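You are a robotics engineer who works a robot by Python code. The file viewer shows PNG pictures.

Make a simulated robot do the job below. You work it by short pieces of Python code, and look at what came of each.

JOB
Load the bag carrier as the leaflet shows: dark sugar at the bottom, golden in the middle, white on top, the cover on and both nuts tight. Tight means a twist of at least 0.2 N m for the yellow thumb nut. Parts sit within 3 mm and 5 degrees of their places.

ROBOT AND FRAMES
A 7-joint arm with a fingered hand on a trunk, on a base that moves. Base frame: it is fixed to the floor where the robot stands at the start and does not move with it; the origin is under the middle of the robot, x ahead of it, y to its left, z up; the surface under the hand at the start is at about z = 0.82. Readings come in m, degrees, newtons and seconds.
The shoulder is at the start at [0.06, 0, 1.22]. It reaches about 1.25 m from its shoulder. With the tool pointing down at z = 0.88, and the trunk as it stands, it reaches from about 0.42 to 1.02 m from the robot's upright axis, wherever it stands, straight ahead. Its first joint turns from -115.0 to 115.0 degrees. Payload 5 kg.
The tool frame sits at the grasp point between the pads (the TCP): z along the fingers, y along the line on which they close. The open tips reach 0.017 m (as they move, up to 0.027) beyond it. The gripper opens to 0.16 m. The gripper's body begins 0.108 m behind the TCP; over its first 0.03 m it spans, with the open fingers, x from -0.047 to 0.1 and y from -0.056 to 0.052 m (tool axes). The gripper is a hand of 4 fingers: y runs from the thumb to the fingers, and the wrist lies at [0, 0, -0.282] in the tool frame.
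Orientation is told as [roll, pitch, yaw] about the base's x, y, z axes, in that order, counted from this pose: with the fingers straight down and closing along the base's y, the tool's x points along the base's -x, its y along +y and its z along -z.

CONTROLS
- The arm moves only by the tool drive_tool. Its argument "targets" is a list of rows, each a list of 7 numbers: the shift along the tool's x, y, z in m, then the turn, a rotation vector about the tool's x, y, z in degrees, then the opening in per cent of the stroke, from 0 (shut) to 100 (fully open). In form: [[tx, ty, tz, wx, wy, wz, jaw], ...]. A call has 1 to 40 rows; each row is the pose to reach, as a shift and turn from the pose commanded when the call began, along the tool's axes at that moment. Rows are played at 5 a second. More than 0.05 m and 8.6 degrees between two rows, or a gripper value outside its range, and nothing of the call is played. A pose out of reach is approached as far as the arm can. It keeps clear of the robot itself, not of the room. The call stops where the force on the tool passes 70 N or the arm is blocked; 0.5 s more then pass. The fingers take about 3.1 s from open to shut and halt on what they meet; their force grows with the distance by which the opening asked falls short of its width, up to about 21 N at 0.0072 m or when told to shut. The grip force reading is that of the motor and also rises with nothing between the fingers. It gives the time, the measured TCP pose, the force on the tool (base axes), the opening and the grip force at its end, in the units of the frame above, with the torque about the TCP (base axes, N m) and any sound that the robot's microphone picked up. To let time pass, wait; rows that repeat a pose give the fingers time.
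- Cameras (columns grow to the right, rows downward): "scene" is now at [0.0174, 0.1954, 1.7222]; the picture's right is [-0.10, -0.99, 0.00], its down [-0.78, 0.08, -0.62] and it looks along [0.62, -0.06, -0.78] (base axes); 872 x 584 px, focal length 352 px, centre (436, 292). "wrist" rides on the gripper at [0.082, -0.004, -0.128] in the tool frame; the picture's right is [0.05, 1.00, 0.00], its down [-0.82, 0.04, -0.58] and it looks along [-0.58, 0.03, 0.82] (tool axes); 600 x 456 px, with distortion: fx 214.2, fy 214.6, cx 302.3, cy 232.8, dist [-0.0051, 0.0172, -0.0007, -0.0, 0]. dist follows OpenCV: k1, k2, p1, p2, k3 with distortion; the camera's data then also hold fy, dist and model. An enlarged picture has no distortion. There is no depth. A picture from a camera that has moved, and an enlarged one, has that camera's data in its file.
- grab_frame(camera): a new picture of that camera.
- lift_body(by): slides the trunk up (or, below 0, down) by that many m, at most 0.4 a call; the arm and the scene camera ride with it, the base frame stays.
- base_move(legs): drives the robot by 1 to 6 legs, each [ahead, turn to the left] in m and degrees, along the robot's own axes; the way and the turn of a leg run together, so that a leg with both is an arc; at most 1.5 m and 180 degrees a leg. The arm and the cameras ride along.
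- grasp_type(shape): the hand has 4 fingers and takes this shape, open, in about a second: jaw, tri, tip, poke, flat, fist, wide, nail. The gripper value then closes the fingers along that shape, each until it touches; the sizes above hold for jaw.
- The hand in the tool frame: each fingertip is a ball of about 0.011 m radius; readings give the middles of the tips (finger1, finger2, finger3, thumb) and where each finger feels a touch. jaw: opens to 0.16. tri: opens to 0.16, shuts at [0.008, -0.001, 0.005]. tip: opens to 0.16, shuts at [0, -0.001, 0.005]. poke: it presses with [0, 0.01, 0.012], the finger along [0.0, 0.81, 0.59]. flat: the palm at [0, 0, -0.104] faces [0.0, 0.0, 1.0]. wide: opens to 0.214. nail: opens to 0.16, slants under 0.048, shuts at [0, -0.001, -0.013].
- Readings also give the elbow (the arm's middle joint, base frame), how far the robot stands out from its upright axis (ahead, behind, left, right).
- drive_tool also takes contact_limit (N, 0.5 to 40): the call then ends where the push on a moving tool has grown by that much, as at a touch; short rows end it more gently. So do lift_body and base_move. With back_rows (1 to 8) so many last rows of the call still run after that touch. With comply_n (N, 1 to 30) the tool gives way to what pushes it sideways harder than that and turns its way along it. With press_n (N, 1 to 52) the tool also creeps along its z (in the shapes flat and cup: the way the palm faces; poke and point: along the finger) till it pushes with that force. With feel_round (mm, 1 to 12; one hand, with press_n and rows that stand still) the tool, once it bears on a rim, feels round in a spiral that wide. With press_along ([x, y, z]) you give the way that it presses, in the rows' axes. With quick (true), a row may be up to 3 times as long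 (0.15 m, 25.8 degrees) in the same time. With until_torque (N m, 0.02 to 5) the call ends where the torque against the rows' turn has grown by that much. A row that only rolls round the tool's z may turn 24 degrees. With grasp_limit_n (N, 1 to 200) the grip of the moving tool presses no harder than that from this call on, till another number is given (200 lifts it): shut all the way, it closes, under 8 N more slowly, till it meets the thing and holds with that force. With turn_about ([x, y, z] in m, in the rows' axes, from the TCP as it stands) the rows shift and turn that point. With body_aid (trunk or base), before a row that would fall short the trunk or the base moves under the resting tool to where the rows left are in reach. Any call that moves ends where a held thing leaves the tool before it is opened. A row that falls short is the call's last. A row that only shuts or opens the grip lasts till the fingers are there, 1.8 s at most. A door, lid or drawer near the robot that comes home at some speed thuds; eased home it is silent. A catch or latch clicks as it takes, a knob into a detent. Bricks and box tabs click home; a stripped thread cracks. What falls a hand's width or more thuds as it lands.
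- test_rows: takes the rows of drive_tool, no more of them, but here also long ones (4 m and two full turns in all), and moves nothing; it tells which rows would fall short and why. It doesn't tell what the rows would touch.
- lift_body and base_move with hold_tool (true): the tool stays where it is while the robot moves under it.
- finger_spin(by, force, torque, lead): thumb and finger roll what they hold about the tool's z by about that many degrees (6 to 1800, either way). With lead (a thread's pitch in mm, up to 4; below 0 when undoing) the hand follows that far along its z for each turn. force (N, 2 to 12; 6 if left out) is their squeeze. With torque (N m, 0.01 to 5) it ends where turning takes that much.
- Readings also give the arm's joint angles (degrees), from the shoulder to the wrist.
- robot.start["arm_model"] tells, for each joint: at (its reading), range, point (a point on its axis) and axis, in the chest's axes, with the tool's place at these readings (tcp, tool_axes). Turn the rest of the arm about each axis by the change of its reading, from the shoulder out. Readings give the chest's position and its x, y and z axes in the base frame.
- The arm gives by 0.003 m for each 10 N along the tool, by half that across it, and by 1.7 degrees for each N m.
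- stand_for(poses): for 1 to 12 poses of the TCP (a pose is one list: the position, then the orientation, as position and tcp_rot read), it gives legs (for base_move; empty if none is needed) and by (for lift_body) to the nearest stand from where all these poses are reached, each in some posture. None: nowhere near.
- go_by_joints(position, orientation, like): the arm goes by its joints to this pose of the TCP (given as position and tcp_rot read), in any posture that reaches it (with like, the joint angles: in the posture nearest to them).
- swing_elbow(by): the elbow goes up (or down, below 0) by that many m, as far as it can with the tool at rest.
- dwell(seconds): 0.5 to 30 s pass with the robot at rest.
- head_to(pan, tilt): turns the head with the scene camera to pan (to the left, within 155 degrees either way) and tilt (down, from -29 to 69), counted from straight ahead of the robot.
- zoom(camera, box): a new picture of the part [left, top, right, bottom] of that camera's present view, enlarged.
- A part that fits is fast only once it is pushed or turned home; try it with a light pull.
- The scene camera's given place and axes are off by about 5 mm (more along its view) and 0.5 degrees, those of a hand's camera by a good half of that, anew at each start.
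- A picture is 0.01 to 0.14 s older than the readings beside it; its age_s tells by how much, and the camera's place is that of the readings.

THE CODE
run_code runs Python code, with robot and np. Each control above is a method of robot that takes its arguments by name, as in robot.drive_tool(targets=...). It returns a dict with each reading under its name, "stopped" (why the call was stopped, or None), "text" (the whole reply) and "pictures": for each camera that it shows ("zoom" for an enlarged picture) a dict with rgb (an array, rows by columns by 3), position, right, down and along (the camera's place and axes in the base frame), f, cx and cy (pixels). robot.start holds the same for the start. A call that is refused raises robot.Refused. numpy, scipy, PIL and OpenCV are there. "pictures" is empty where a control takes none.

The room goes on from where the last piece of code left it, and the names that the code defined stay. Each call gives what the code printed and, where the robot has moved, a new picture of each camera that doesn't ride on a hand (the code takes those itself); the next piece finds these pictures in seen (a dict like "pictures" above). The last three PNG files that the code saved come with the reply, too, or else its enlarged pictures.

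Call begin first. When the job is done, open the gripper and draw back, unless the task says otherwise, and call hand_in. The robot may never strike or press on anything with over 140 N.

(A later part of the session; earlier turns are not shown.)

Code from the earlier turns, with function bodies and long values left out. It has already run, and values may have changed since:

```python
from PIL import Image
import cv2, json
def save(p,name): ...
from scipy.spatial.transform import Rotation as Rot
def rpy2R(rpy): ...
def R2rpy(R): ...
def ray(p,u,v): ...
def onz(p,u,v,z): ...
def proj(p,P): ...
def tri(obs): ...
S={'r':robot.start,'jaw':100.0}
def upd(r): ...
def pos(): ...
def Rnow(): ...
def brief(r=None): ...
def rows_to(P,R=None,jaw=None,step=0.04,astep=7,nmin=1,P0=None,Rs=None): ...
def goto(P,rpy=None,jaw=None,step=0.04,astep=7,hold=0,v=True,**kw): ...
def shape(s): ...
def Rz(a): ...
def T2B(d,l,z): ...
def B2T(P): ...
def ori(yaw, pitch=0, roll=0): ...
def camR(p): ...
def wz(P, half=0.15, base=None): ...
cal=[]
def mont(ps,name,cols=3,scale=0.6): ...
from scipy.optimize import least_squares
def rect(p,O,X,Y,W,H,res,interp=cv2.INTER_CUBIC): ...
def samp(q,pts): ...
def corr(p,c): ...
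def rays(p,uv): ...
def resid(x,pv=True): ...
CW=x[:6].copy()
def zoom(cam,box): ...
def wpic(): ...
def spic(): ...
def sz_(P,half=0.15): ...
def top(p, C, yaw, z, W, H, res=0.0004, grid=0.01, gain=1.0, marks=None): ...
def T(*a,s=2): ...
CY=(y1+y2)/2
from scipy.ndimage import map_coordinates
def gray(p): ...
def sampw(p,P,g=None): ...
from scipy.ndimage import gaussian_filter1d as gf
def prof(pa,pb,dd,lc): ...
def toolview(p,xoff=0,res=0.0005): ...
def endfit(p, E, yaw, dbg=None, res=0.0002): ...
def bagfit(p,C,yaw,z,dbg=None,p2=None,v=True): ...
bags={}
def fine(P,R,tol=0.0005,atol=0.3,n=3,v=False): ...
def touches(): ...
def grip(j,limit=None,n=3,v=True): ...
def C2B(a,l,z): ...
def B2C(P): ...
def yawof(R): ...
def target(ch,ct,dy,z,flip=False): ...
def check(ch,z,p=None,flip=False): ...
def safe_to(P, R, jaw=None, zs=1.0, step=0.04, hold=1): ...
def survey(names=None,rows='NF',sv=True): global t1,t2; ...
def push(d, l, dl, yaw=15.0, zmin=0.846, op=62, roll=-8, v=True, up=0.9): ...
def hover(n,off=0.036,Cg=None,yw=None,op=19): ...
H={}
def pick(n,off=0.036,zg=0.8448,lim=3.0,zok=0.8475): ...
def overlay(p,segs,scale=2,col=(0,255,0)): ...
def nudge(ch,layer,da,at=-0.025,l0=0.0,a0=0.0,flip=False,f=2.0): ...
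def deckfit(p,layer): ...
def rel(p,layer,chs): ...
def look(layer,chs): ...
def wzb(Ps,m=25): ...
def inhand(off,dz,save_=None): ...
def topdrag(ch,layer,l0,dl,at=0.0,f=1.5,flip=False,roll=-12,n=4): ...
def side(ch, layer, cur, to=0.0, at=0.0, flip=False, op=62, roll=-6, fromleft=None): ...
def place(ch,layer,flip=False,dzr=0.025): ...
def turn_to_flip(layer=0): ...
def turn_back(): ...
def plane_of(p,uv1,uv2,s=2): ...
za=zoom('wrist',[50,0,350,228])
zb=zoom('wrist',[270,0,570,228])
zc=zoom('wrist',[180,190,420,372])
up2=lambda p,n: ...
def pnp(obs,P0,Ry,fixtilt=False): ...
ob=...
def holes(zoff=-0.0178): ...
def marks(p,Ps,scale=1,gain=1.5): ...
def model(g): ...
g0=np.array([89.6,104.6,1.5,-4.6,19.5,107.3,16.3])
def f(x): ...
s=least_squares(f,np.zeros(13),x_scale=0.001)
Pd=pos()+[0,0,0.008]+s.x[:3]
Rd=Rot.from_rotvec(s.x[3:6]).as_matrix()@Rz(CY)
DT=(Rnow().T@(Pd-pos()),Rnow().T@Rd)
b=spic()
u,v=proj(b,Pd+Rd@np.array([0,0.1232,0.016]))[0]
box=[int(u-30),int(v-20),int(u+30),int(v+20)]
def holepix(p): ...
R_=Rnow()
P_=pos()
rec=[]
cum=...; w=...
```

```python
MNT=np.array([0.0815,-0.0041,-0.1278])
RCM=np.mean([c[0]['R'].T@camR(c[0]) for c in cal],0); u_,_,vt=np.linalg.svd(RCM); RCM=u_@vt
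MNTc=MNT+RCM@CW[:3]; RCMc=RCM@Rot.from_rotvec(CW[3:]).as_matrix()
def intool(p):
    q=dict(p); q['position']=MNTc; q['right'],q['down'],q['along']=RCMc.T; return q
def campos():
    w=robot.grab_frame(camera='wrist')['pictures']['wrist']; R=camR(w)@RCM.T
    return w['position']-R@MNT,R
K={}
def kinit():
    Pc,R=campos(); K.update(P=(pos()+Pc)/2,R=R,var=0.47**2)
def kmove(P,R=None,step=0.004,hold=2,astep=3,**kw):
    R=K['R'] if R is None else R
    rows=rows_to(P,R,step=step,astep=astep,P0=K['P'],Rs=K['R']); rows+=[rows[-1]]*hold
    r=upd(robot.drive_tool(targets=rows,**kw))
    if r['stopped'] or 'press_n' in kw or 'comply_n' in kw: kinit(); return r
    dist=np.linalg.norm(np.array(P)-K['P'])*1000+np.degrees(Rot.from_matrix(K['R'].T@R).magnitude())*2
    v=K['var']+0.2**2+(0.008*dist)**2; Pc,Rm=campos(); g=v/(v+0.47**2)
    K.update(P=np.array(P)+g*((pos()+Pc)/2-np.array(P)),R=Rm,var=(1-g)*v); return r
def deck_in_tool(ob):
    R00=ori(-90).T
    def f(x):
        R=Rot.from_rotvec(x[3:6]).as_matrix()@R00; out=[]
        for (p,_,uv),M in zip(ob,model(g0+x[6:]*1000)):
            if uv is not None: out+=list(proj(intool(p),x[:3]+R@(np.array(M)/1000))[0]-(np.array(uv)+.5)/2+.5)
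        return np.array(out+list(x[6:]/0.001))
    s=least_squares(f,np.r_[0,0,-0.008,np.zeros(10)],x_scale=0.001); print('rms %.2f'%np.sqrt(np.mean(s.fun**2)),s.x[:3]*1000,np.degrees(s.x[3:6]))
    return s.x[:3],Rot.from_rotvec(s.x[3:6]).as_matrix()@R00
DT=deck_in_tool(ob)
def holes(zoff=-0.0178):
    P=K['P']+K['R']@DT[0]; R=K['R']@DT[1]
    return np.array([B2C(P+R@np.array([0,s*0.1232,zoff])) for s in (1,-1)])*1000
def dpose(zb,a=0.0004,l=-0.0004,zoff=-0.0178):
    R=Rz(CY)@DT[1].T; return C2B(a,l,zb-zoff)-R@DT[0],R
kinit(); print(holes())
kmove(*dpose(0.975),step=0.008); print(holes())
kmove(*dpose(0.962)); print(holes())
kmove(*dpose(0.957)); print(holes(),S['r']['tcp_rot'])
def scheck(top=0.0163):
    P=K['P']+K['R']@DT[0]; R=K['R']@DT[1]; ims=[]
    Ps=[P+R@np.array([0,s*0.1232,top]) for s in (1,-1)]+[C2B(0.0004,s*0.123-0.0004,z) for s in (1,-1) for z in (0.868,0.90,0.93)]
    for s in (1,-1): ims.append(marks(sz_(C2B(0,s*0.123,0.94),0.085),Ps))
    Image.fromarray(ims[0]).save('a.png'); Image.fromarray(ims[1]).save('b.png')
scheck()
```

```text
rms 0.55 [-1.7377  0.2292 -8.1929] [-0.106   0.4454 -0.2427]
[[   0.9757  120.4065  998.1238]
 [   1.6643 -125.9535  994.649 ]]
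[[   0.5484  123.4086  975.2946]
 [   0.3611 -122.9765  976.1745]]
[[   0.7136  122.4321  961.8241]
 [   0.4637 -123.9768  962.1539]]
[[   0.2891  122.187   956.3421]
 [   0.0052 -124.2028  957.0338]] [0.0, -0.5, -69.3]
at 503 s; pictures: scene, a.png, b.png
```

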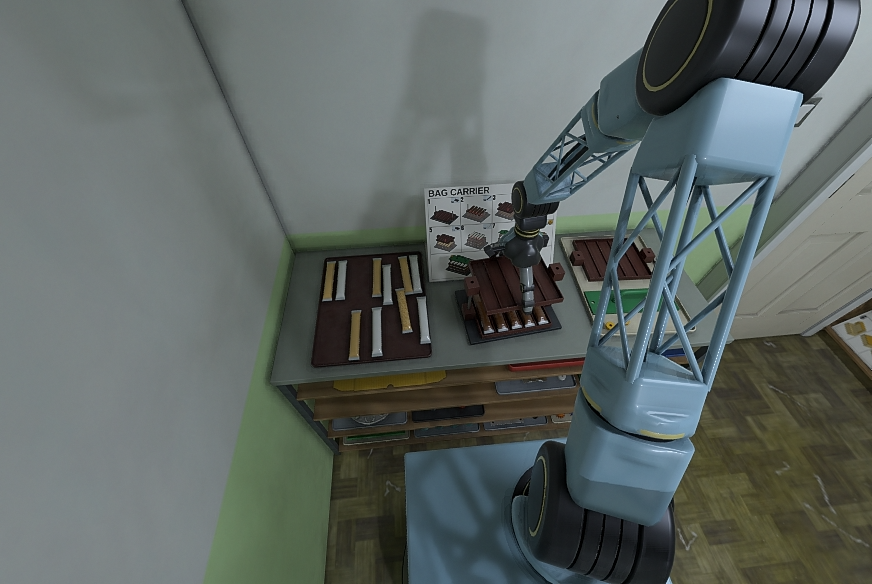

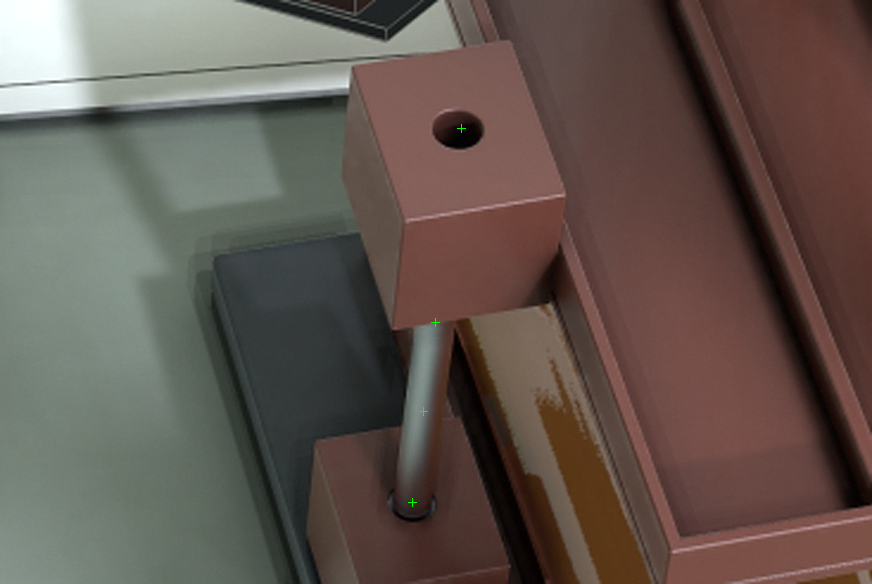

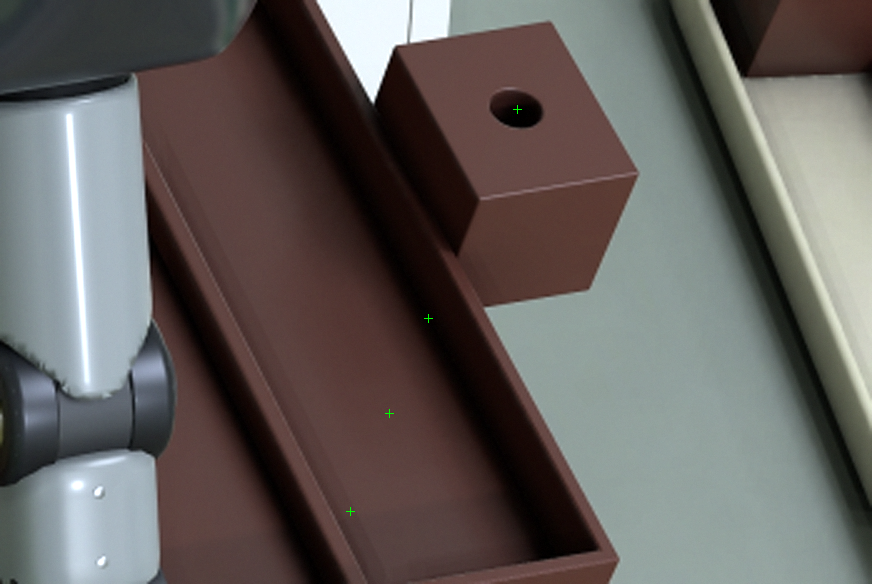

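```python
r=kmove(*dpose(0.938),step=0.002,hold=0,contact_limit=2.5); brief(r); print(holes())
r=upd(robot.dwell(seconds=1.0)); print(r['mean force'],r['wrist_torque'])
```

```text
t 505.8 pos [0.7171, 0.1022, 0.9532] rot [-0.3, -0.2, -69.0] F [0.1, -0.5, 2.0] T [-0.02, -0.02, 0.02] w 0.1841 ff 17.4 stop stopped in row 10: the force on the tool changed by as much as was asked; the commanded pose now lies on the row's line, as far along as the tool got
    {'touch': [[0.0296, 0.0932, -0.0076], [0.0, 0.0923, -0.008], [-0.0304, 0.0938, -0.0078], [0.0, -0.0924, -0.0064]], "joints allow a turn about the tool's z of": [240.0, -210.0], 'stopped in row 10': "the force on the tool changed by as much as was asked; the commanded pose now lies on the row's line, as far along as the tool got"}
[[  -0.4753  122.5202  943.2843]
 [   0.401  -123.883   942.2926]]
[-1.04, -0.09, 0.46] [0.02, 0.02, 0.01]
at 507 s; pictures: scene
```

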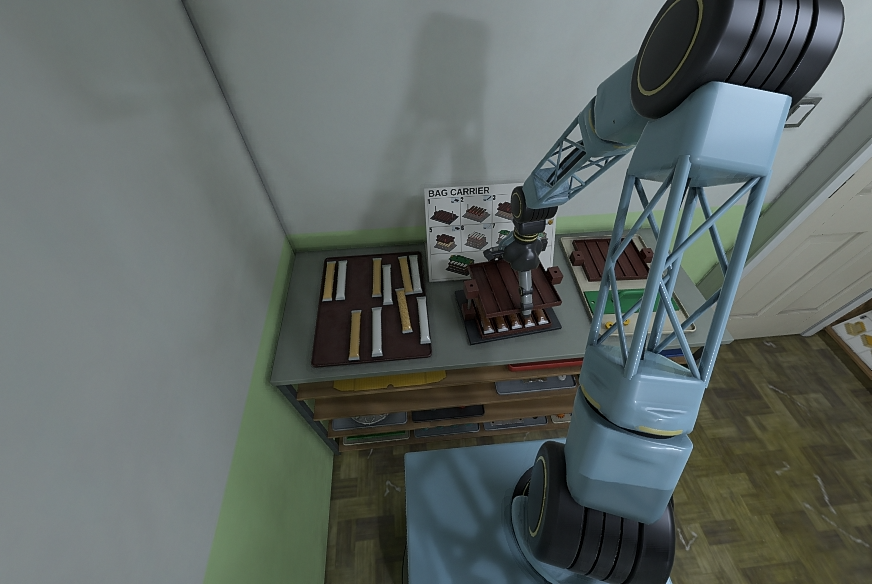

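```python
scheck(); save(wpic(),'c.png'); print(S['r'].get('touch'))
```

```text
[[0.0303, 0.0932, -0.008], [0.0002, 0.0927, -0.0076], [-0.0308, 0.0929, -0.0079], [0.0005, -0.0933, -0.0072]]
at 507 s; pictures: a.png, b.png, c.png
```

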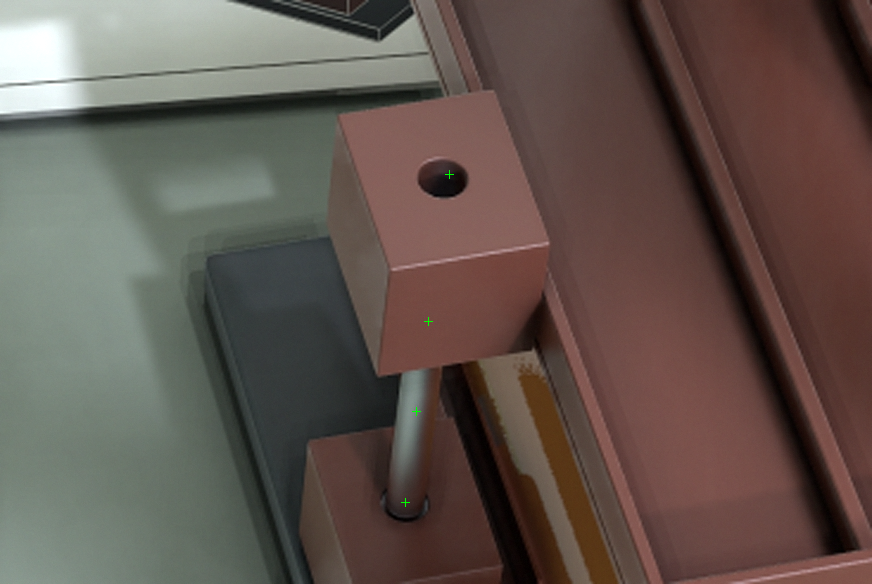

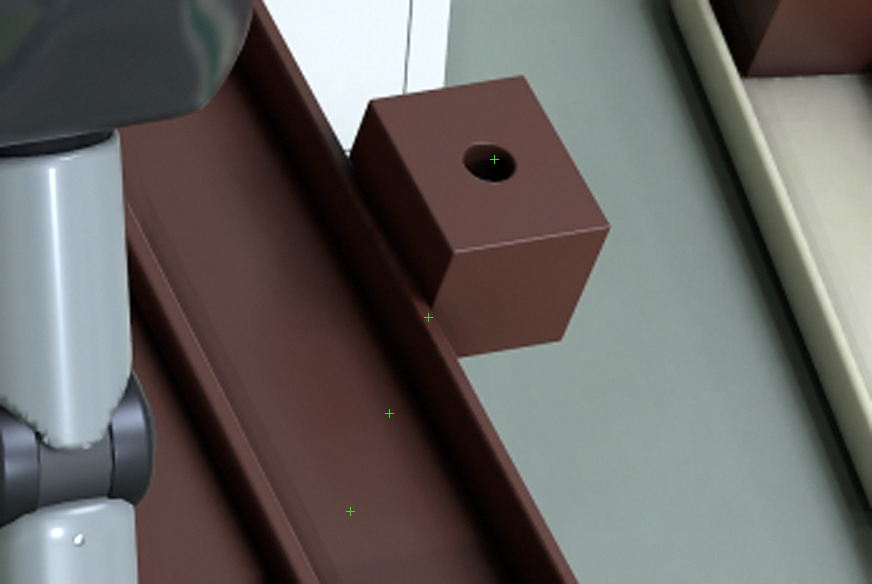

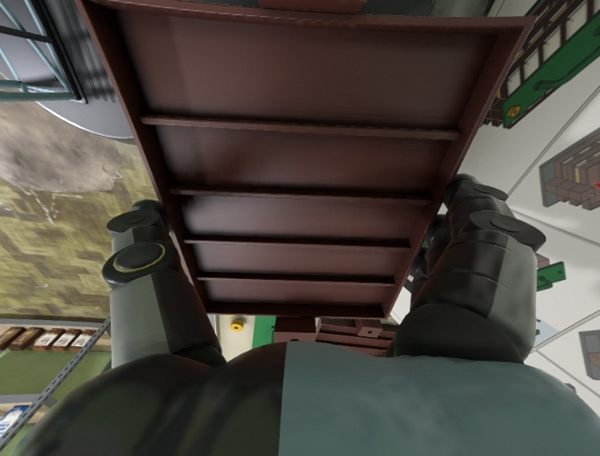

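```python
def wiggle(rad=0.001,n=12,f=3.0,yawamp=0.0,turns=1):
    rows=[]
    for k in range(1,n*turns+1):
        a_=2*np.pi*k/n; rr=rad*min(1,k/3)
        rows.append([float(rr*np.cos(a_)),float(rr*np.sin(a_)),0,0,0,float(yawamp*np.sin(2*a_)),float(S['jaw'])])
    rows+=[[0,0,0,0,0,0,float(S['jaw'])]]*2
    r=upd(robot.drive_tool(targets=rows,press_n=f)); kinit(); brief(r); return r
wiggle(); print(holes())
```

```text
t 510.1 pos [0.7153, 0.1029, 0.9465] rot [-0.3, -0.2, -69.1] F [1.0, -3.0, -2.7] T [-0.02, -0.01, 0.05] w 0.1835 ff 18.4 stop None
    {'touch': [[0.0303, 0.093, -0.0083], [-0.0001, 0.0927, -0.008], [-0.0303, 0.0937, -0.0081], [-0.0008, -0.0925, -0.0064]], "joints allow a turn about the tool's z of": [240.0, -210.0]}
[[  -1.0902  123.9686  937.7194]
 [  -0.1328 -122.4333  936.4839]]
at 510 s; pictures: scene
```

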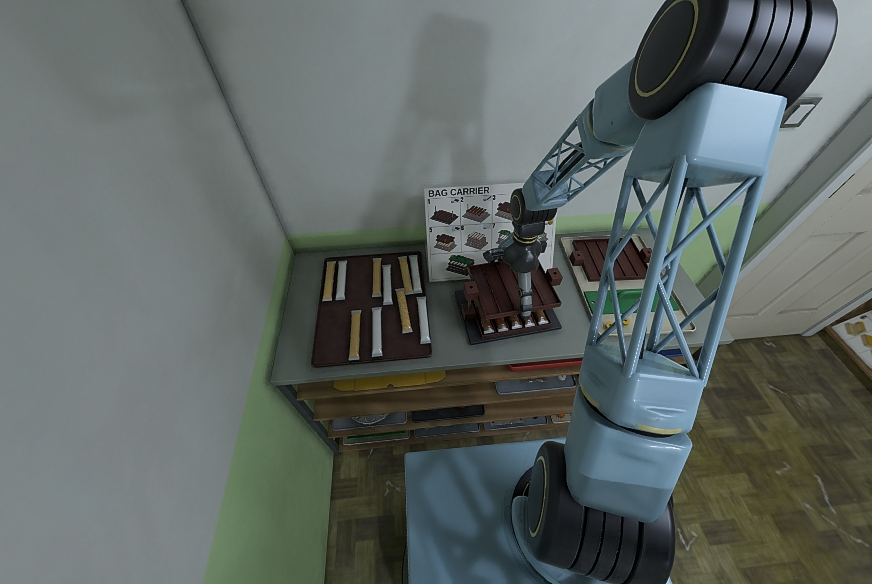

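```python
r=kmove(*dpose(0.936,a=0.0003,l=-0.0006),step=0.001,hold=3); print(holes(),r['mean force'],r['wrist_torque'])
r=kmove(*dpose(0.905,a=0.0003,l=-0.0006),step=0.003,hold=0,contact_limit=4); r=upd(robot.dwell(seconds=1.0)); print(holes(),r['mean force'],r['wrist_torque'])
```

```text
[[   0.4518  122.401   936.3832]
 [   0.0436 -123.9864  935.5847]] [-0.94, -0.47, -2.34] [-0.02, 0.0, -0.15]
[[   0.0848  122.4119  904.958 ]
 [   0.5874 -123.9713  905.4599]] [-1.44, -0.9, -2.15] [-0.06, 0.01, -0.2]
at 515 s; pictures: scene
```

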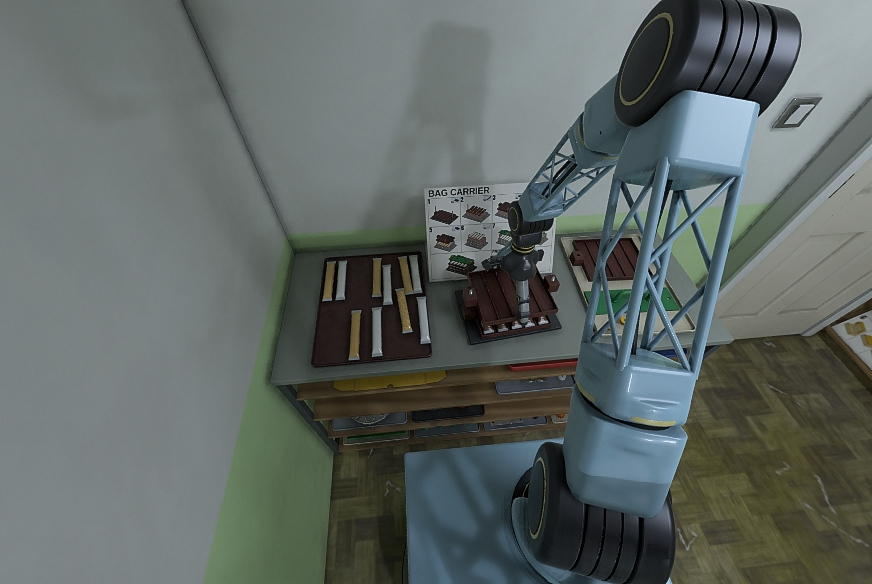

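```python
def dpose(zb,a=0.0,l=-0.0005,dyaw=-0.15,zoff=-0.0178):
    R=Rz(CY+dyaw)@DT[1].T; return C2B(a,l,zb-zoff)-R@DT[0],R
r=kmove(*dpose(0.880,a=-0.0002),step=0.003,hold=0,contact_limit=4); r=upd(robot.dwell(seconds=1.0)); print(holes(),r['mean force'],r['wrist_torque'])
r=kmove(*dpose(0.864,a=-0.0002),step=0.002,hold=0,contact_limit=3.5); print(r['stopped']); r=upd(robot.dwell(seconds=1.0)); print(holes(),r['mean force'],r['wrist_torque'])
save(sz_(C2B(0,0,0.88),0.19),'a.png')
```

```text
[[   0.0906  122.3314  899.3689]
 [   0.1333 -124.0912  899.2658]] [-0.89, -1.05, -2.2] [0.01, 0.02, -0.06]
stopped in row 16: the force on the tool changed by as much as was asked; the commanded pose now lies on the row's line, as far along as the tool got
[[   1.0999  122.1369  870.3628]
 [   1.1658 -124.2356  870.5574]] [-0.81, -0.75, -1.58] [0.02, 0.04, -0.09]
at 522 s; pictures: scene, a.png
```

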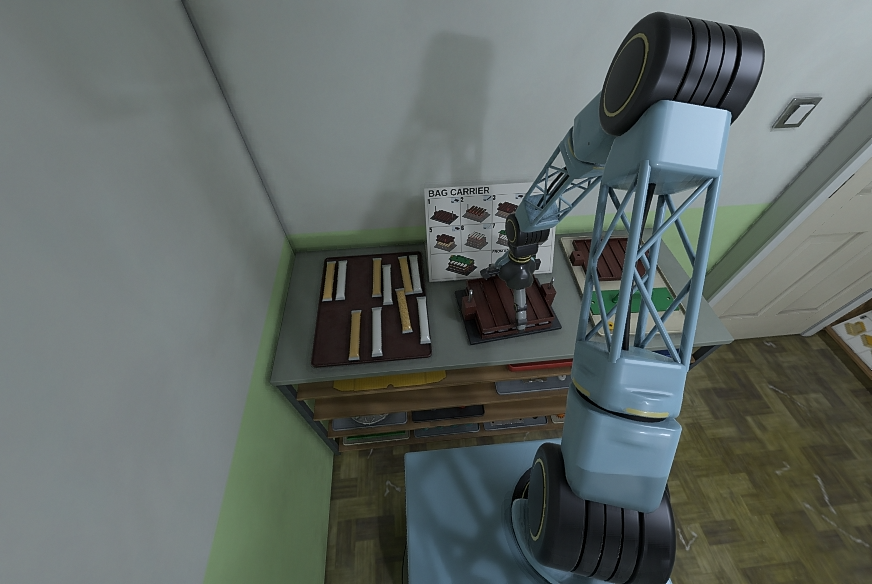

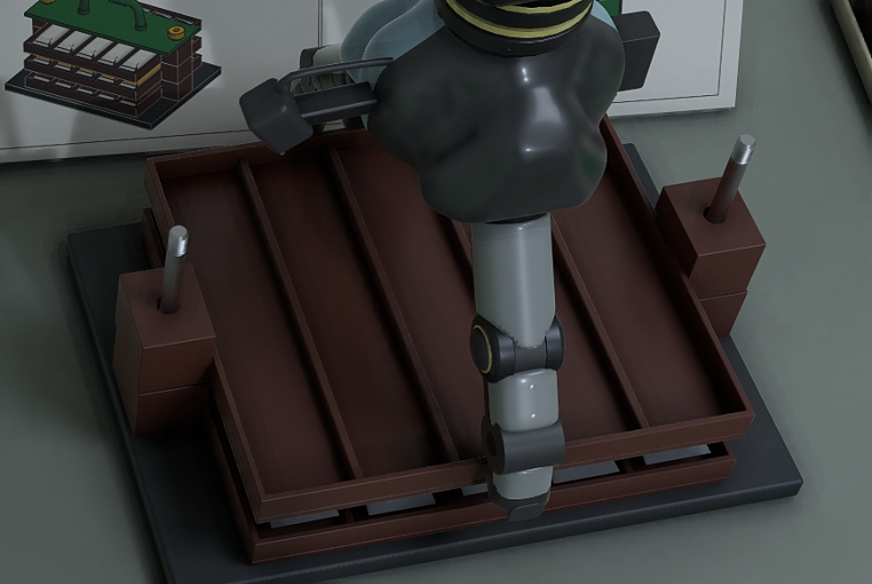

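```python
r=kmove(K['P']+[0,0,-0.0015],step=0.001,hold=4); print(holes(),r['mean force'],r['wrist_torque'])
r=kmove(K['P']+[0,0,0.0008],step=0.001,hold=3); print(r['mean force'])
grip(94,n=4)
goto(pos()+[0,0,0.03],step=0.006,contact_limit=4); goto([*pos()[:2],1.04],step=0.025,v=False)
shape('jaw'); goto(C2B(0,0,1.05),ori(CY),v=False)
ZS=[0.8475,0.8818,0.9161]
def deckz(layer): return 0.852+0.0343*layer
import inspect
def deckfit(p,layer):
    z=deckz(layer); g=cv2.GaussianBlur(p['rgb'][...,0].astype(np.float32),(0,0),0.6)
    ss=np.arange(-0.004,0.004,0.0001)
    def edge(fn,ts,c):
        sg=np.sign(c)
        P=np.array([[fn(c+sg*s,t) for t in ts] for s in ss]).reshape(-1,3); q=proj(p,P)
        pr=map_coordinates(g,[q[:,1],q[:,0]],order=1).reshape(len(ss),-1).mean(1)
        d=np.gradient(gf(pr,1.5)); d2=d.copy()
        # first strong rise from the inside = inner top edge
        from scipy.signal import find_peaks
        pk,_=find_peaks(d,height=0.45*d.max()); k=pk[0] if len(pk) else np.argmax(d)
        w=np.clip(d-0.5*d[k],0,None)*(abs(np.arange(len(d))-k)<8)
        return c+sg*(ss*w).sum()/w.sum()
    A=lambda s,t:C2B(s,t,z); Lf=lambda s,t:C2B(t,s,z)
    f=[edge(A,np.arange(t-0.012,t+0.012,0.001),-0.0895) for t in (-0.063,0.063)]; b=[edge(A,np.arange(t-0.012,t+0.012,0.001),0.0895) for t in (-0.063,0.063)]
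    r_=[edge(Lf,np.arange(t-0.02,t+0.02,0.001),-0.1045) for t in (-0.055,0.055)]; l_=[edge(Lf,np.arange(t-0.02,t+0.02,0.001),0.1045) for t in (-0.055,0.055)]
    a=np.mean(f+b); l=np.mean(r_+l_)
    th=(-(f[1]-f[0]+b[1]-b[0])/0.252+(r_[1]-r_[0]+l_[1]-l_[0])/0.22)/2
    print('deck: along %.1f across %.1f yaw %.2f inner %.1f x %.1f'%(a*1000,l*1000,np.degrees(th),(np.mean(b)-np.mean(f))*1000,(np.mean(l_)-np.mean(r_))*1000))
    return a,l,th
p,E=look(1,[])
```

```text
[[   1.0723  122.1632  869.5157]
 [   1.1461 -124.231   869.7053]] [-0.51, -1.01, 2.62] [-0.02, 0.07, -0.05]
[-0.51, -0.37, 0.94]
t 526.1 pos [0.7171, 0.1033, 0.8794] rot [0.1, -0.4, -69.2] F [-0.2, -0.3, 0.3] T [0.01, -0.04, -0.03] w 0.2004 ff 0.0 stop None
    {'mean force': [0.13, 0.17, 0.48], "joints allow a turn about the tool's z of": [240.0, -210.0]}
    tips [[0.0301, 0.111, -0.0067], [-0.0002, 0.1114, -0.0083], [-0.029, 0.1106, -0.0071], [-0.0003, -0.1141, -0.0104]]
t 527.7 pos [0.7178, 0.1023, 0.91] rot [0.1, -0.4, -69.2] F [0.4, 0.7, 0.9] T [-0.01, -0.01, -0.01] w 0.2004 ff 0.0 stop None
    {"joints allow a turn about the tool's z of": [240.0, -210.0]}
deck: along -0.2 across 0.1 yaw -0.09 inner 179.3 x 209.4
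at 535 s; pictures: scene, c.png
```

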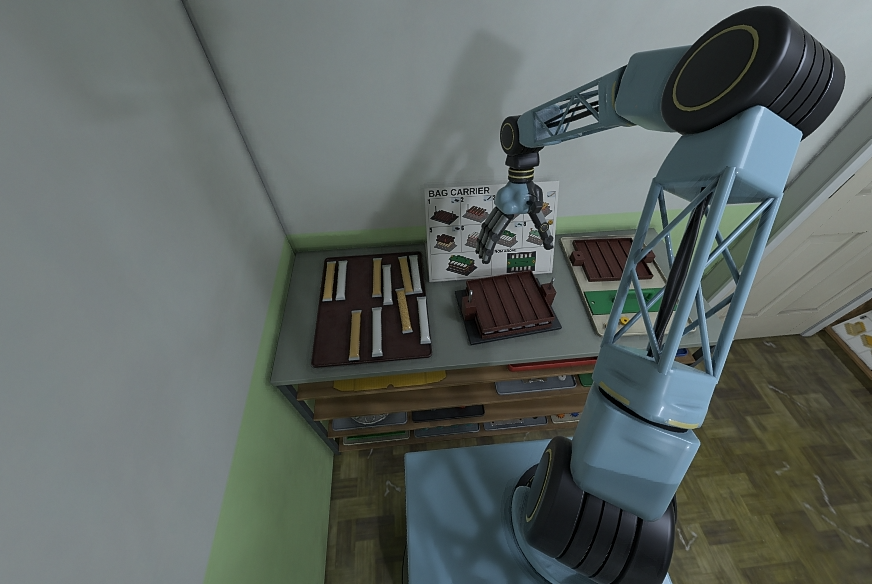

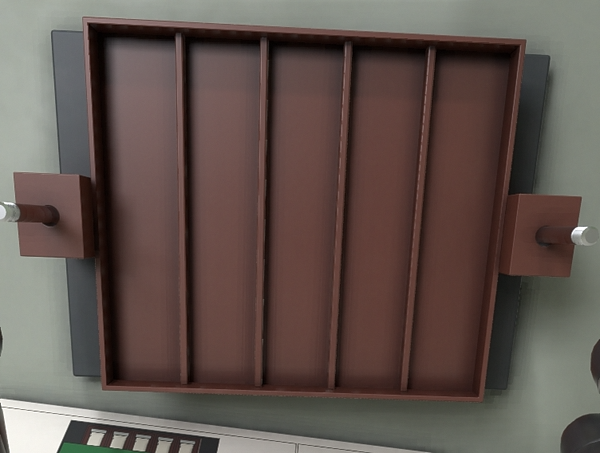

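```python
bags['M']=(T2B(0.74,0.243,0.834),20.0); bags['F4']=(T2B(0.884,0.320,0.834),15); bags['F5']=(T2B(0.849,0.287,0.834),15); bags['F6']=(T2B(0.885,0.228,0.834),17)
survey()
```

```text
N2 bag T [0.6665 0.3834] yaw 14.93 len 170.0 w 29.8 30.0 q 0.96 0.96
N3 bag T [0.6721 0.32  ] yaw 15.65 len 169.9 w 29.7 30.0 q 0.95 0.96
N7 bag T [0.7017 0.1801] yaw 15.12 len 169.8 w 29.9 29.8 q 0.88 0.92
F1 bag T [0.8816 0.4795] yaw 15.16 len 169.8 w 29.9 29.9 q 0.96 0.95
F2 bag T [0.8821 0.4394] yaw 15.69 len 169.9 w 29.7 30.0 q 0.96 0.95
F4 bag T [0.8842 0.3231] yaw 14.80 len 169.8 w 29.9 30.2 q 0.95 0.95
F5 bag T [0.8503 0.2895] yaw 15.83 len 169.9 w 29.6 29.9 q 0.94 0.94
F6 bag T [0.8854 0.2241] yaw 22.65 len 169.9 w 38.7 29.9 q 0.80 0.95
F7 bag T [0.8878 0.196 ] yaw 16.31 len 169.8 w 32.5 30.0 q 0.74 0.95
M bag T [0.742  0.2398] yaw 21.26 len 170.0 w 29.8 27.6 q 0.92 0.89
at 539 s; pictures: scene, a.png
```

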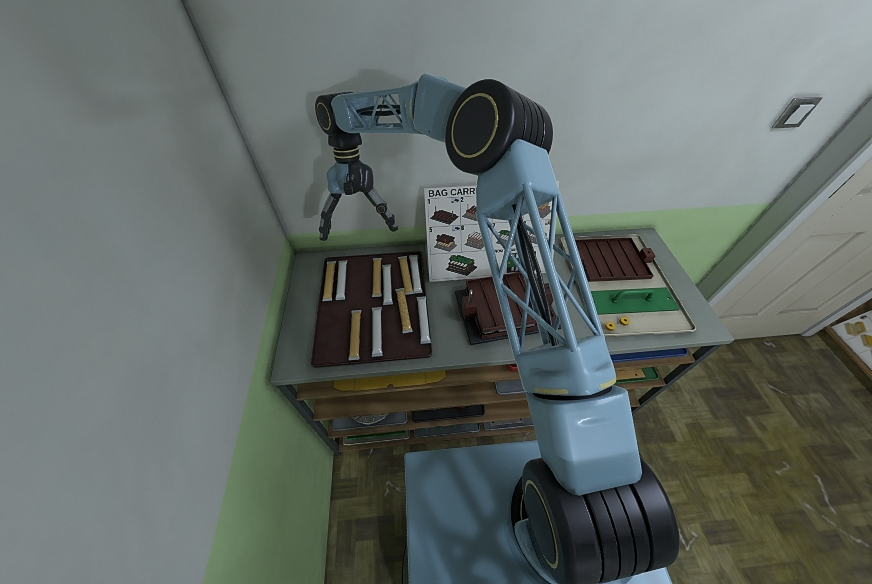

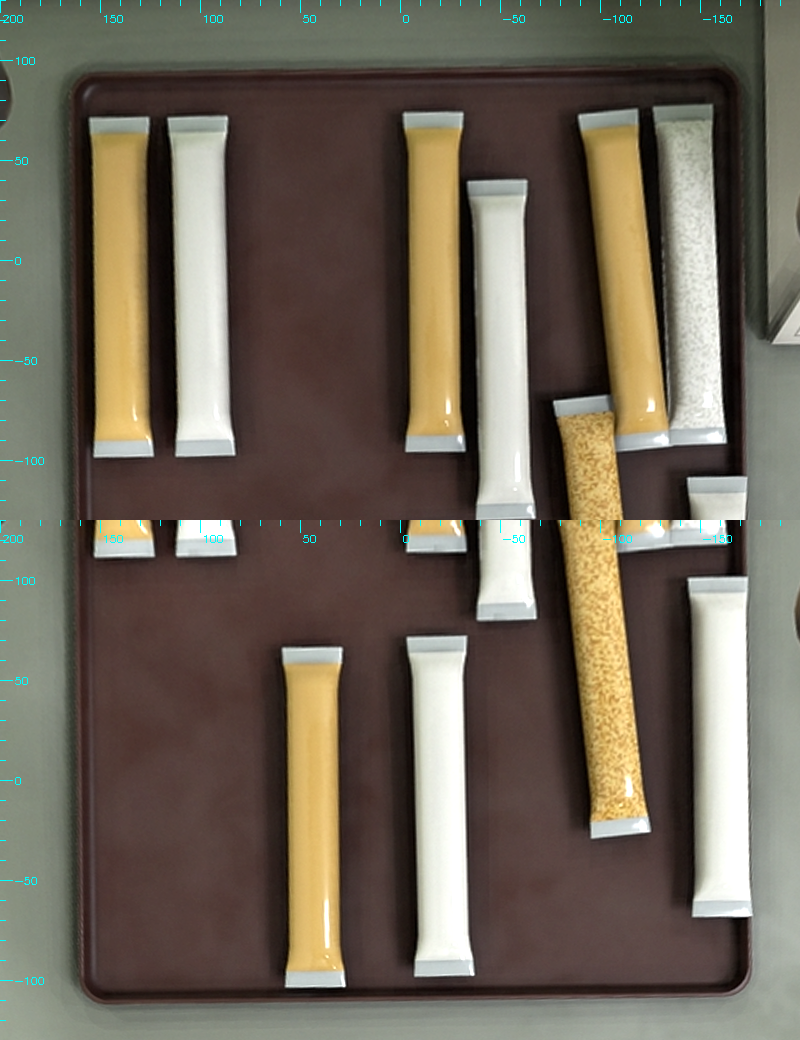

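```python
def fixcam(p):
    # give a wrist picture the camera pose that follows from the filtered tool pose
    q=dict(p); q['position']=K['P']+K['R']@MNTc; q['right'],q['down'],q['along']=(K['R']@RCMc).T; return q
def inhand(off,dz,save_=None):
    kinit(); R=K['R'];P=K['P']; C=P-R[:,0]*off+R[:,2]*dz; yw=yawof(R); D=Rz(yw)[:,0]
    p=fixcam(wzb([C+D*0.085,C-D*0.085])); dbg=[]
    z=P[2]-dz
    N,wn,mn=endfit(p,np.array([*(C-D*0.085)[:2],z]),yw+180,dbg); N,wn,mn=endfit(p,N,yw+180)
    F,wf,mf=endfit(p,np.array([*(N+D*0.17)[:2],z]),yw,dbg)
    o=p['position']; dF=F-o
    t=least_squares(lambda t:np.linalg.norm(o+dF*t[0]-N)-0.17,[1.0]).x[0]; F2=o+dF*t
    Cc=(N+F2)/2; y=np.degrees(np.arctan2(*(F2-N)[[1,0]]))
    ct=R.T@(Cc-P); dy=(y-yw+180)%360-180
    print('inhand centre(tool mm)',ct*1000,'dyaw %.2f  far end dz %.1f  w %.1f %.1f q %.2f %.2f'%(dy,(F2[2]-N[2])*1000,wn*1000,wf*1000,mn,mf))
    if mf<0.7 or abs(wf-0.03)>0.0015:
        n_=R.T@(N-P); y0=-0.0002; sl=-(n_[1]-y0)/n_[0]*0.7; dy=float(np.degrees(sl)); ct=np.array([n_[0]-0.085,n_[1]+0.085*sl,n_[2]]); print('  far end doubtful: using near end only',ct*1000,dy)
    if save_: save(p,save_)
    return ct,dy,dbg
def pick(n,off=0.036,zg=0.8445,lim=3.0,zok=0.8475):
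    C,y=bags[n]; G=C-Rz(y)[:,0]*off; R=ori(y)
    kinit(); kmove([G[0],G[1],0.868],R,step=0.02)
    r=kmove([G[0],G[1],zg],R,step=0.003,hold=0,contact_limit=lim); st=r['stopped']
    r=upd(robot.dwell(seconds=0.5))
    print('down: z %.4f'%K['P'][2],'F',r['mean force'],'touch',r.get('touch'),st)
    if K['P'][2]>zok: print('TOO HIGH'); return False
    r=grip(0,6,n=4,v=False); print('grip w',r['grip_width'],r['finger_force'],r.get('touch'))
    dz=K['P'][2]-0.834
    if not (0.017<r['grip_width']<0.026): print('BAD GRIP'); return False
    goto(pos()+[0,0,0.02],step=0.005,v=False); r=goto([*pos()[:2],0.90],step=0.02,hold=2,v=False)
    ct,dy,dbg=inhand(off,dz,'b.png'); H.update(ct=ct,dy=dy,n=n,dz=dz,off=off)
    if r['grip_width']<0.015 or abs(dy)>2 or abs(ct[1])>0.002 or abs(ct[0]+off)>0.003: print('CHECK'); return False
    del bags[n]; return True
def place(ch,layer,flip=False,dzr=0.025,bias=0.0):
    ct,dy=H['ct'].copy(),H['dy']; zs=ZS[layer]; zt=1.0
    ct[0]+=bias; zr=zs+dzr
    goto([*pos()[:2],zt],step=0.025,v=False)
    Pt,Rt=target(ch,ct,dy+0.3,zt,flip)
    if flip:
        Pm=C2B(-0.01,0.10,zt); goto(Pm,step=0.03,v=False)
        goto(Pm,ori(-70),astep=8,v=False); goto(Pt,Rt,astep=8,step=0.03,hold=2,v=False)
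    else: goto(Pt,Rt,step=0.03,hold=2,v=False)
    if S['r']['grip_width']<0.015: print('LOST'); return False
    kinit()
    Pt[2]=zr+0.02; r=kmove(Pt,Rt,step=0.01,contact_limit=4)
    if r['stopped']: brief(r); return False
    for dz in (0.012,0.006): Pt[2]=zr+dz; kmove(Pt,Rt,step=0.004)
    Pt[2]=zr; r=kmove(Pt,Rt,step=0.003,contact_limit=2.5); st=r['stopped']
    e=B2C(K['P']+K['R']@ct); ey=(yawof(K['R'])+dy-CY+90)%180-90
    print('before release: along %.1f across %.1f yaw %.2f z %.4f'%(e[0]*1000,(e[1]-ch*0.0418)*1000,ey,K['P'][2]),st)
    if st: brief(r)
    if st and K['P'][2]>zr+0.003: return False
    grip(18.5,n=3,v=False)
    goto(pos()+[0,0,0.02],step=0.005,contact_limit=4,v=False)
    r=goto([*pos()[:2],zt],step=0.025,hold=1,v=False)
    if flip:
        Pm=C2B(-0.01,0.08,zt+0.02); goto(Pm,ori(-70),astep=8,v=False); goto(C2B(0,0.03,zt+0.03),ori(CY),astep=8,v=False)
    return True
hover('M',off=0.034)
if pick('M',off=0.034):
    if place(-1,1,dzr=0.017,bias=0.0005): p,E=look(1,[-1])
```

```text
bag T [0.7421 0.2386] yaw 21.15 len 169.7 w 29.7 27.3 q 0.97 0.87
down: z 0.8451 F [-0.11, -0.12, -0.07] touch None None
grip w 0.0204 6.0 [[0.0299, 0.0119, 0.0077], [0.0005, 0.0119, 0.0077], [-0.0299, 0.0115, 0.0093], [0.0001, -0.0126, 0.007]]
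inhand centre(tool mm) [-35.07    -0.862   11.9296] dyaw -0.22  far end dz -1.8  w 29.5 29.4 q 0.96 0.85
before release: along -0.2 across 0.0 yaw 0.15 z 0.8990 None
deck: along 1.0 across 0.9 yaw -0.07 inner 179.0 x 209.0
  channel -1 vs deck: along -0.4 across -0.5 yaw 0.61
at 570 s; pictures: scene, b.png, c.png
```

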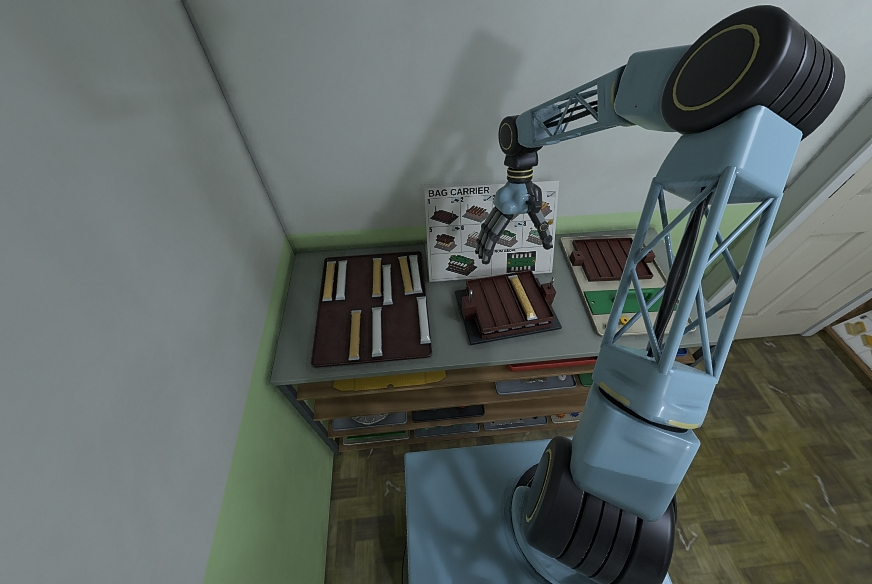

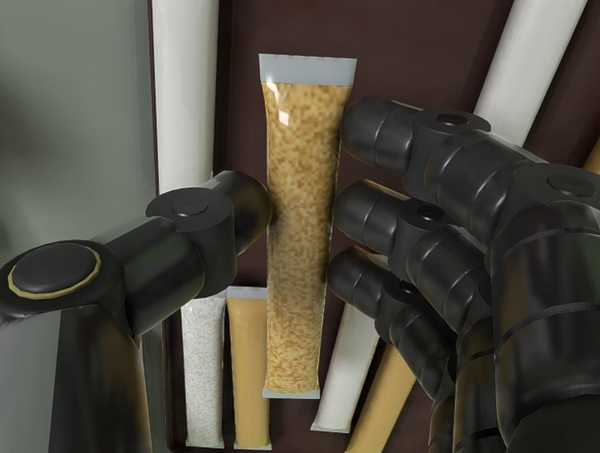

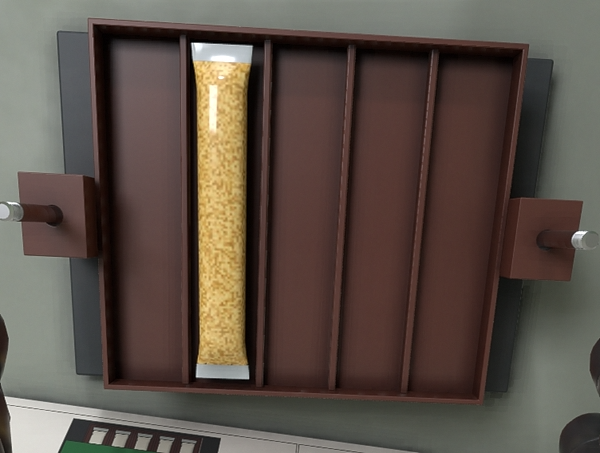

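```python
hover('N2',off=0.0)
if pick('N2',off=0.0):
    if place(1,1,dzr=0.017): p,E=look(1,[-1,1])
```

```text
bag T [0.6676 0.383 ] yaw 14.92 len 170.2 w 29.8 30.1 q 0.97 0.96
down: z 0.8441 F [0.2, 0.08, 0.15] touch None None
grip w 0.0229 6.2 [[0.03, 0.0126, 0.0081], [0.0001, 0.013, 0.0083], [-0.0296, 0.0118, 0.0085], [-0.0007, -0.0126, 0.0061]]
inhand centre(tool mm) [ 0.3418 -0.3429 10.5319] dyaw -0.75  far end dz -0.9  w 29.6 29.7 q 0.96 0.95
before release: along -0.5 across -0.2 yaw -0.43 z 0.8990 None
deck: along 0.7 across 0.4 yaw -0.06 inner 179.5 x 209.5
  channel -1 vs deck: along -0.5 across -0.6 yaw 0.62
  channel  1 vs deck: along -1.6 across -1.0 yaw -0.48
at 601 s; pictures: scene, b.png, c.png
```

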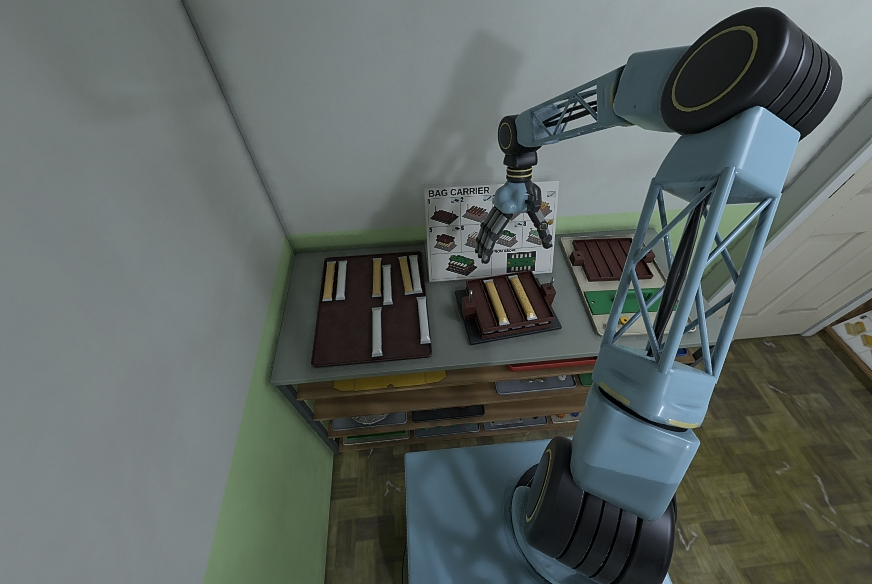

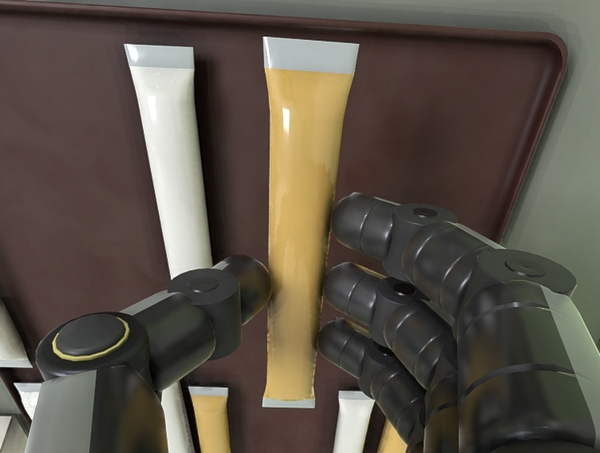

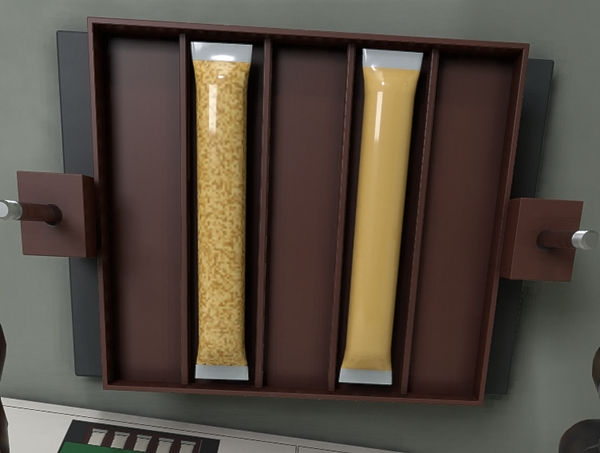

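```python
if 'N2' not in bags and S['r']['grip_width']>0.1:
    safe_to(T2B(0.80,0.30,1.0),ori(15,0,-8),jaw=45)
    push(0.880,0.3065,0.040,yaw=15.1,op=45,roll=-8)
    p=hover('F4',Cg=T2B(0.884,0.365,0.834),off=0.036); save(p,'a.png')
```

```text
ball at [0.8785 0.3081 0.8481] F [-0.2, 0.0, 0.5] touch [None, [0.0001, 0.0404, 0.0152], [-0.03, 0.0412, 0.0148], None]
ended at [0.8805 0.344  0.85  ] F [0.7, 0.1, -1.2] None
bag T [0.8852 0.3621] yaw 14.76 len 170.0 w 29.8 30.0 q 0.97 0.96
at 617 s; pictures: scene, a.png
```

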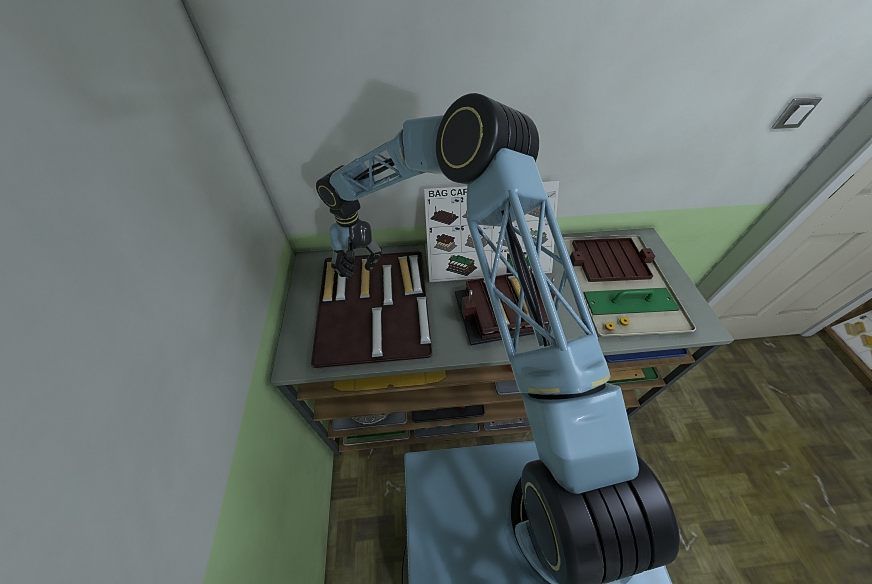

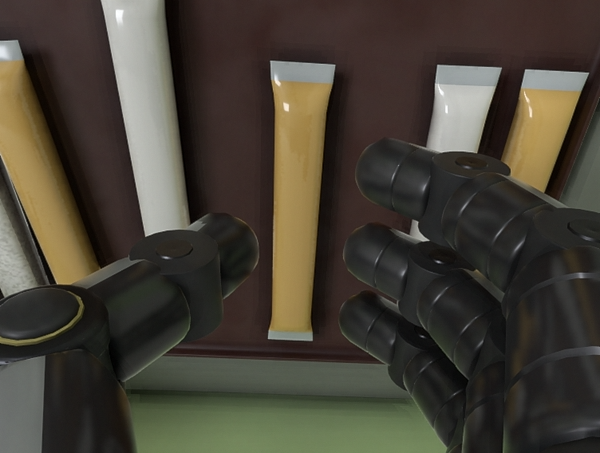

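```python
DO=[0.0006,0.0006]
def target(ch,ct,dy,z,flip=False):
    R=ori(CY-dy-(180 if flip else 0)); Cb=C2B(DO[0],DO[1]+ch*0.0418,0); P=Cb-R@ct; P[2]=z; return P,R
if pick('F4',off=0.036):
    if place(0,1,dzr=0.025,bias=0.002): p,E=look(1,[-1,0,1])
```

```text
down: z 0.8444 F [0.06, -0.17, -0.05] touch None None
grip w 0.0215 6.2 [[0.0295, 0.0125, 0.0072], [-0.0001, 0.0122, 0.0095], [-0.0295, 0.0122, 0.0088], [-0.0004, -0.0142, 0.0069]]
inhand centre(tool mm) [-36.2153  -0.9422  11.6469] dyaw -0.15  far end dz -2.9  w 29.7 29.3 q 0.97 0.85
before release: along 0.8 across 1.0 yaw -0.17 z 0.9071 None
deck: along 0.9 across 0.8 yaw -0.05 inner 179.2 x 209.2
  channel -1 vs deck: along -0.4 across -0.5 yaw 0.63
  channel  0 vs deck: along 0.6 across 1.1 yaw 0.15
  channel  1 vs deck: along -1.6 across -0.6 yaw -0.57
at 643 s; pictures: scene, b.png, c.png
```

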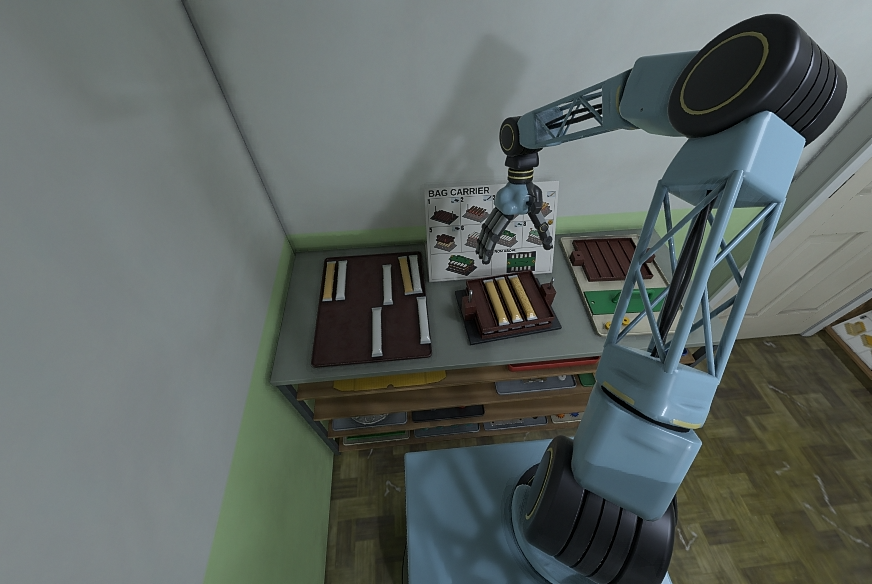

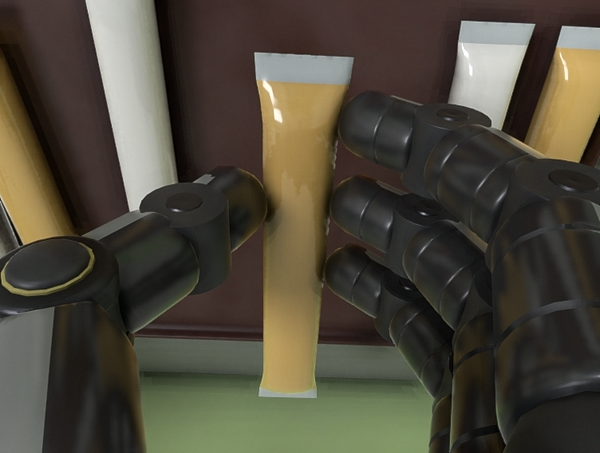

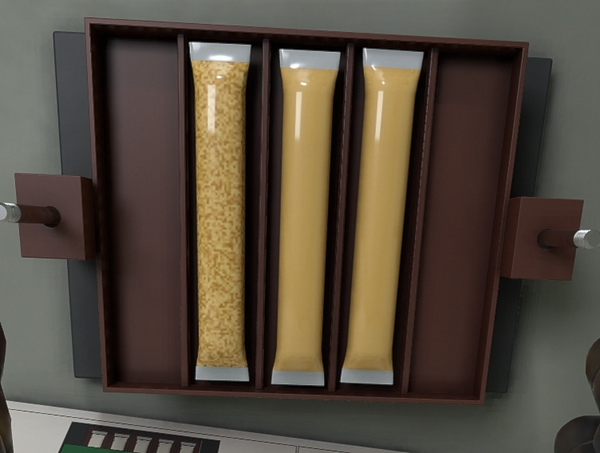

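```python
safe_to(T2B(0.80,0.38,1.0),ori(15,0,-8),jaw=45)
push(0.882,0.4595,-0.050,yaw=15.3,op=45,roll=-8)
push(0.882,0.5005,-0.026,yaw=15.1,op=45,roll=-8)
p=hover('F1',Cg=T2B(0.882,0.456,0.834),off=0.037); save(p,'a.png')
bags['F2']=(T2B(0.882,0.390,0.834),15.3)
```

```text
ball at [0.8796 0.4583 0.8474] F [-0.5, 0.9, 0.3] touch [[0.0306, 0.0395, 0.0146], None, None, None]
ended at [0.8841 0.4113 0.8461] F [-0.1, 0.2, 0.3] None
ball at [0.8823 0.5004 0.8465] F [-0.2, 0.0, -0.2] touch [[0.0301, 0.0385, 0.0137], None, None, None]
ended at [0.8811 0.4749 0.846 ] F [0.0, -0.6, 0.4] None
bag T [0.8821 0.455 ] yaw 15.32 len 170.1 w 29.8 29.9 q 0.97 0.96
at 668 s; pictures: scene, a.png
```

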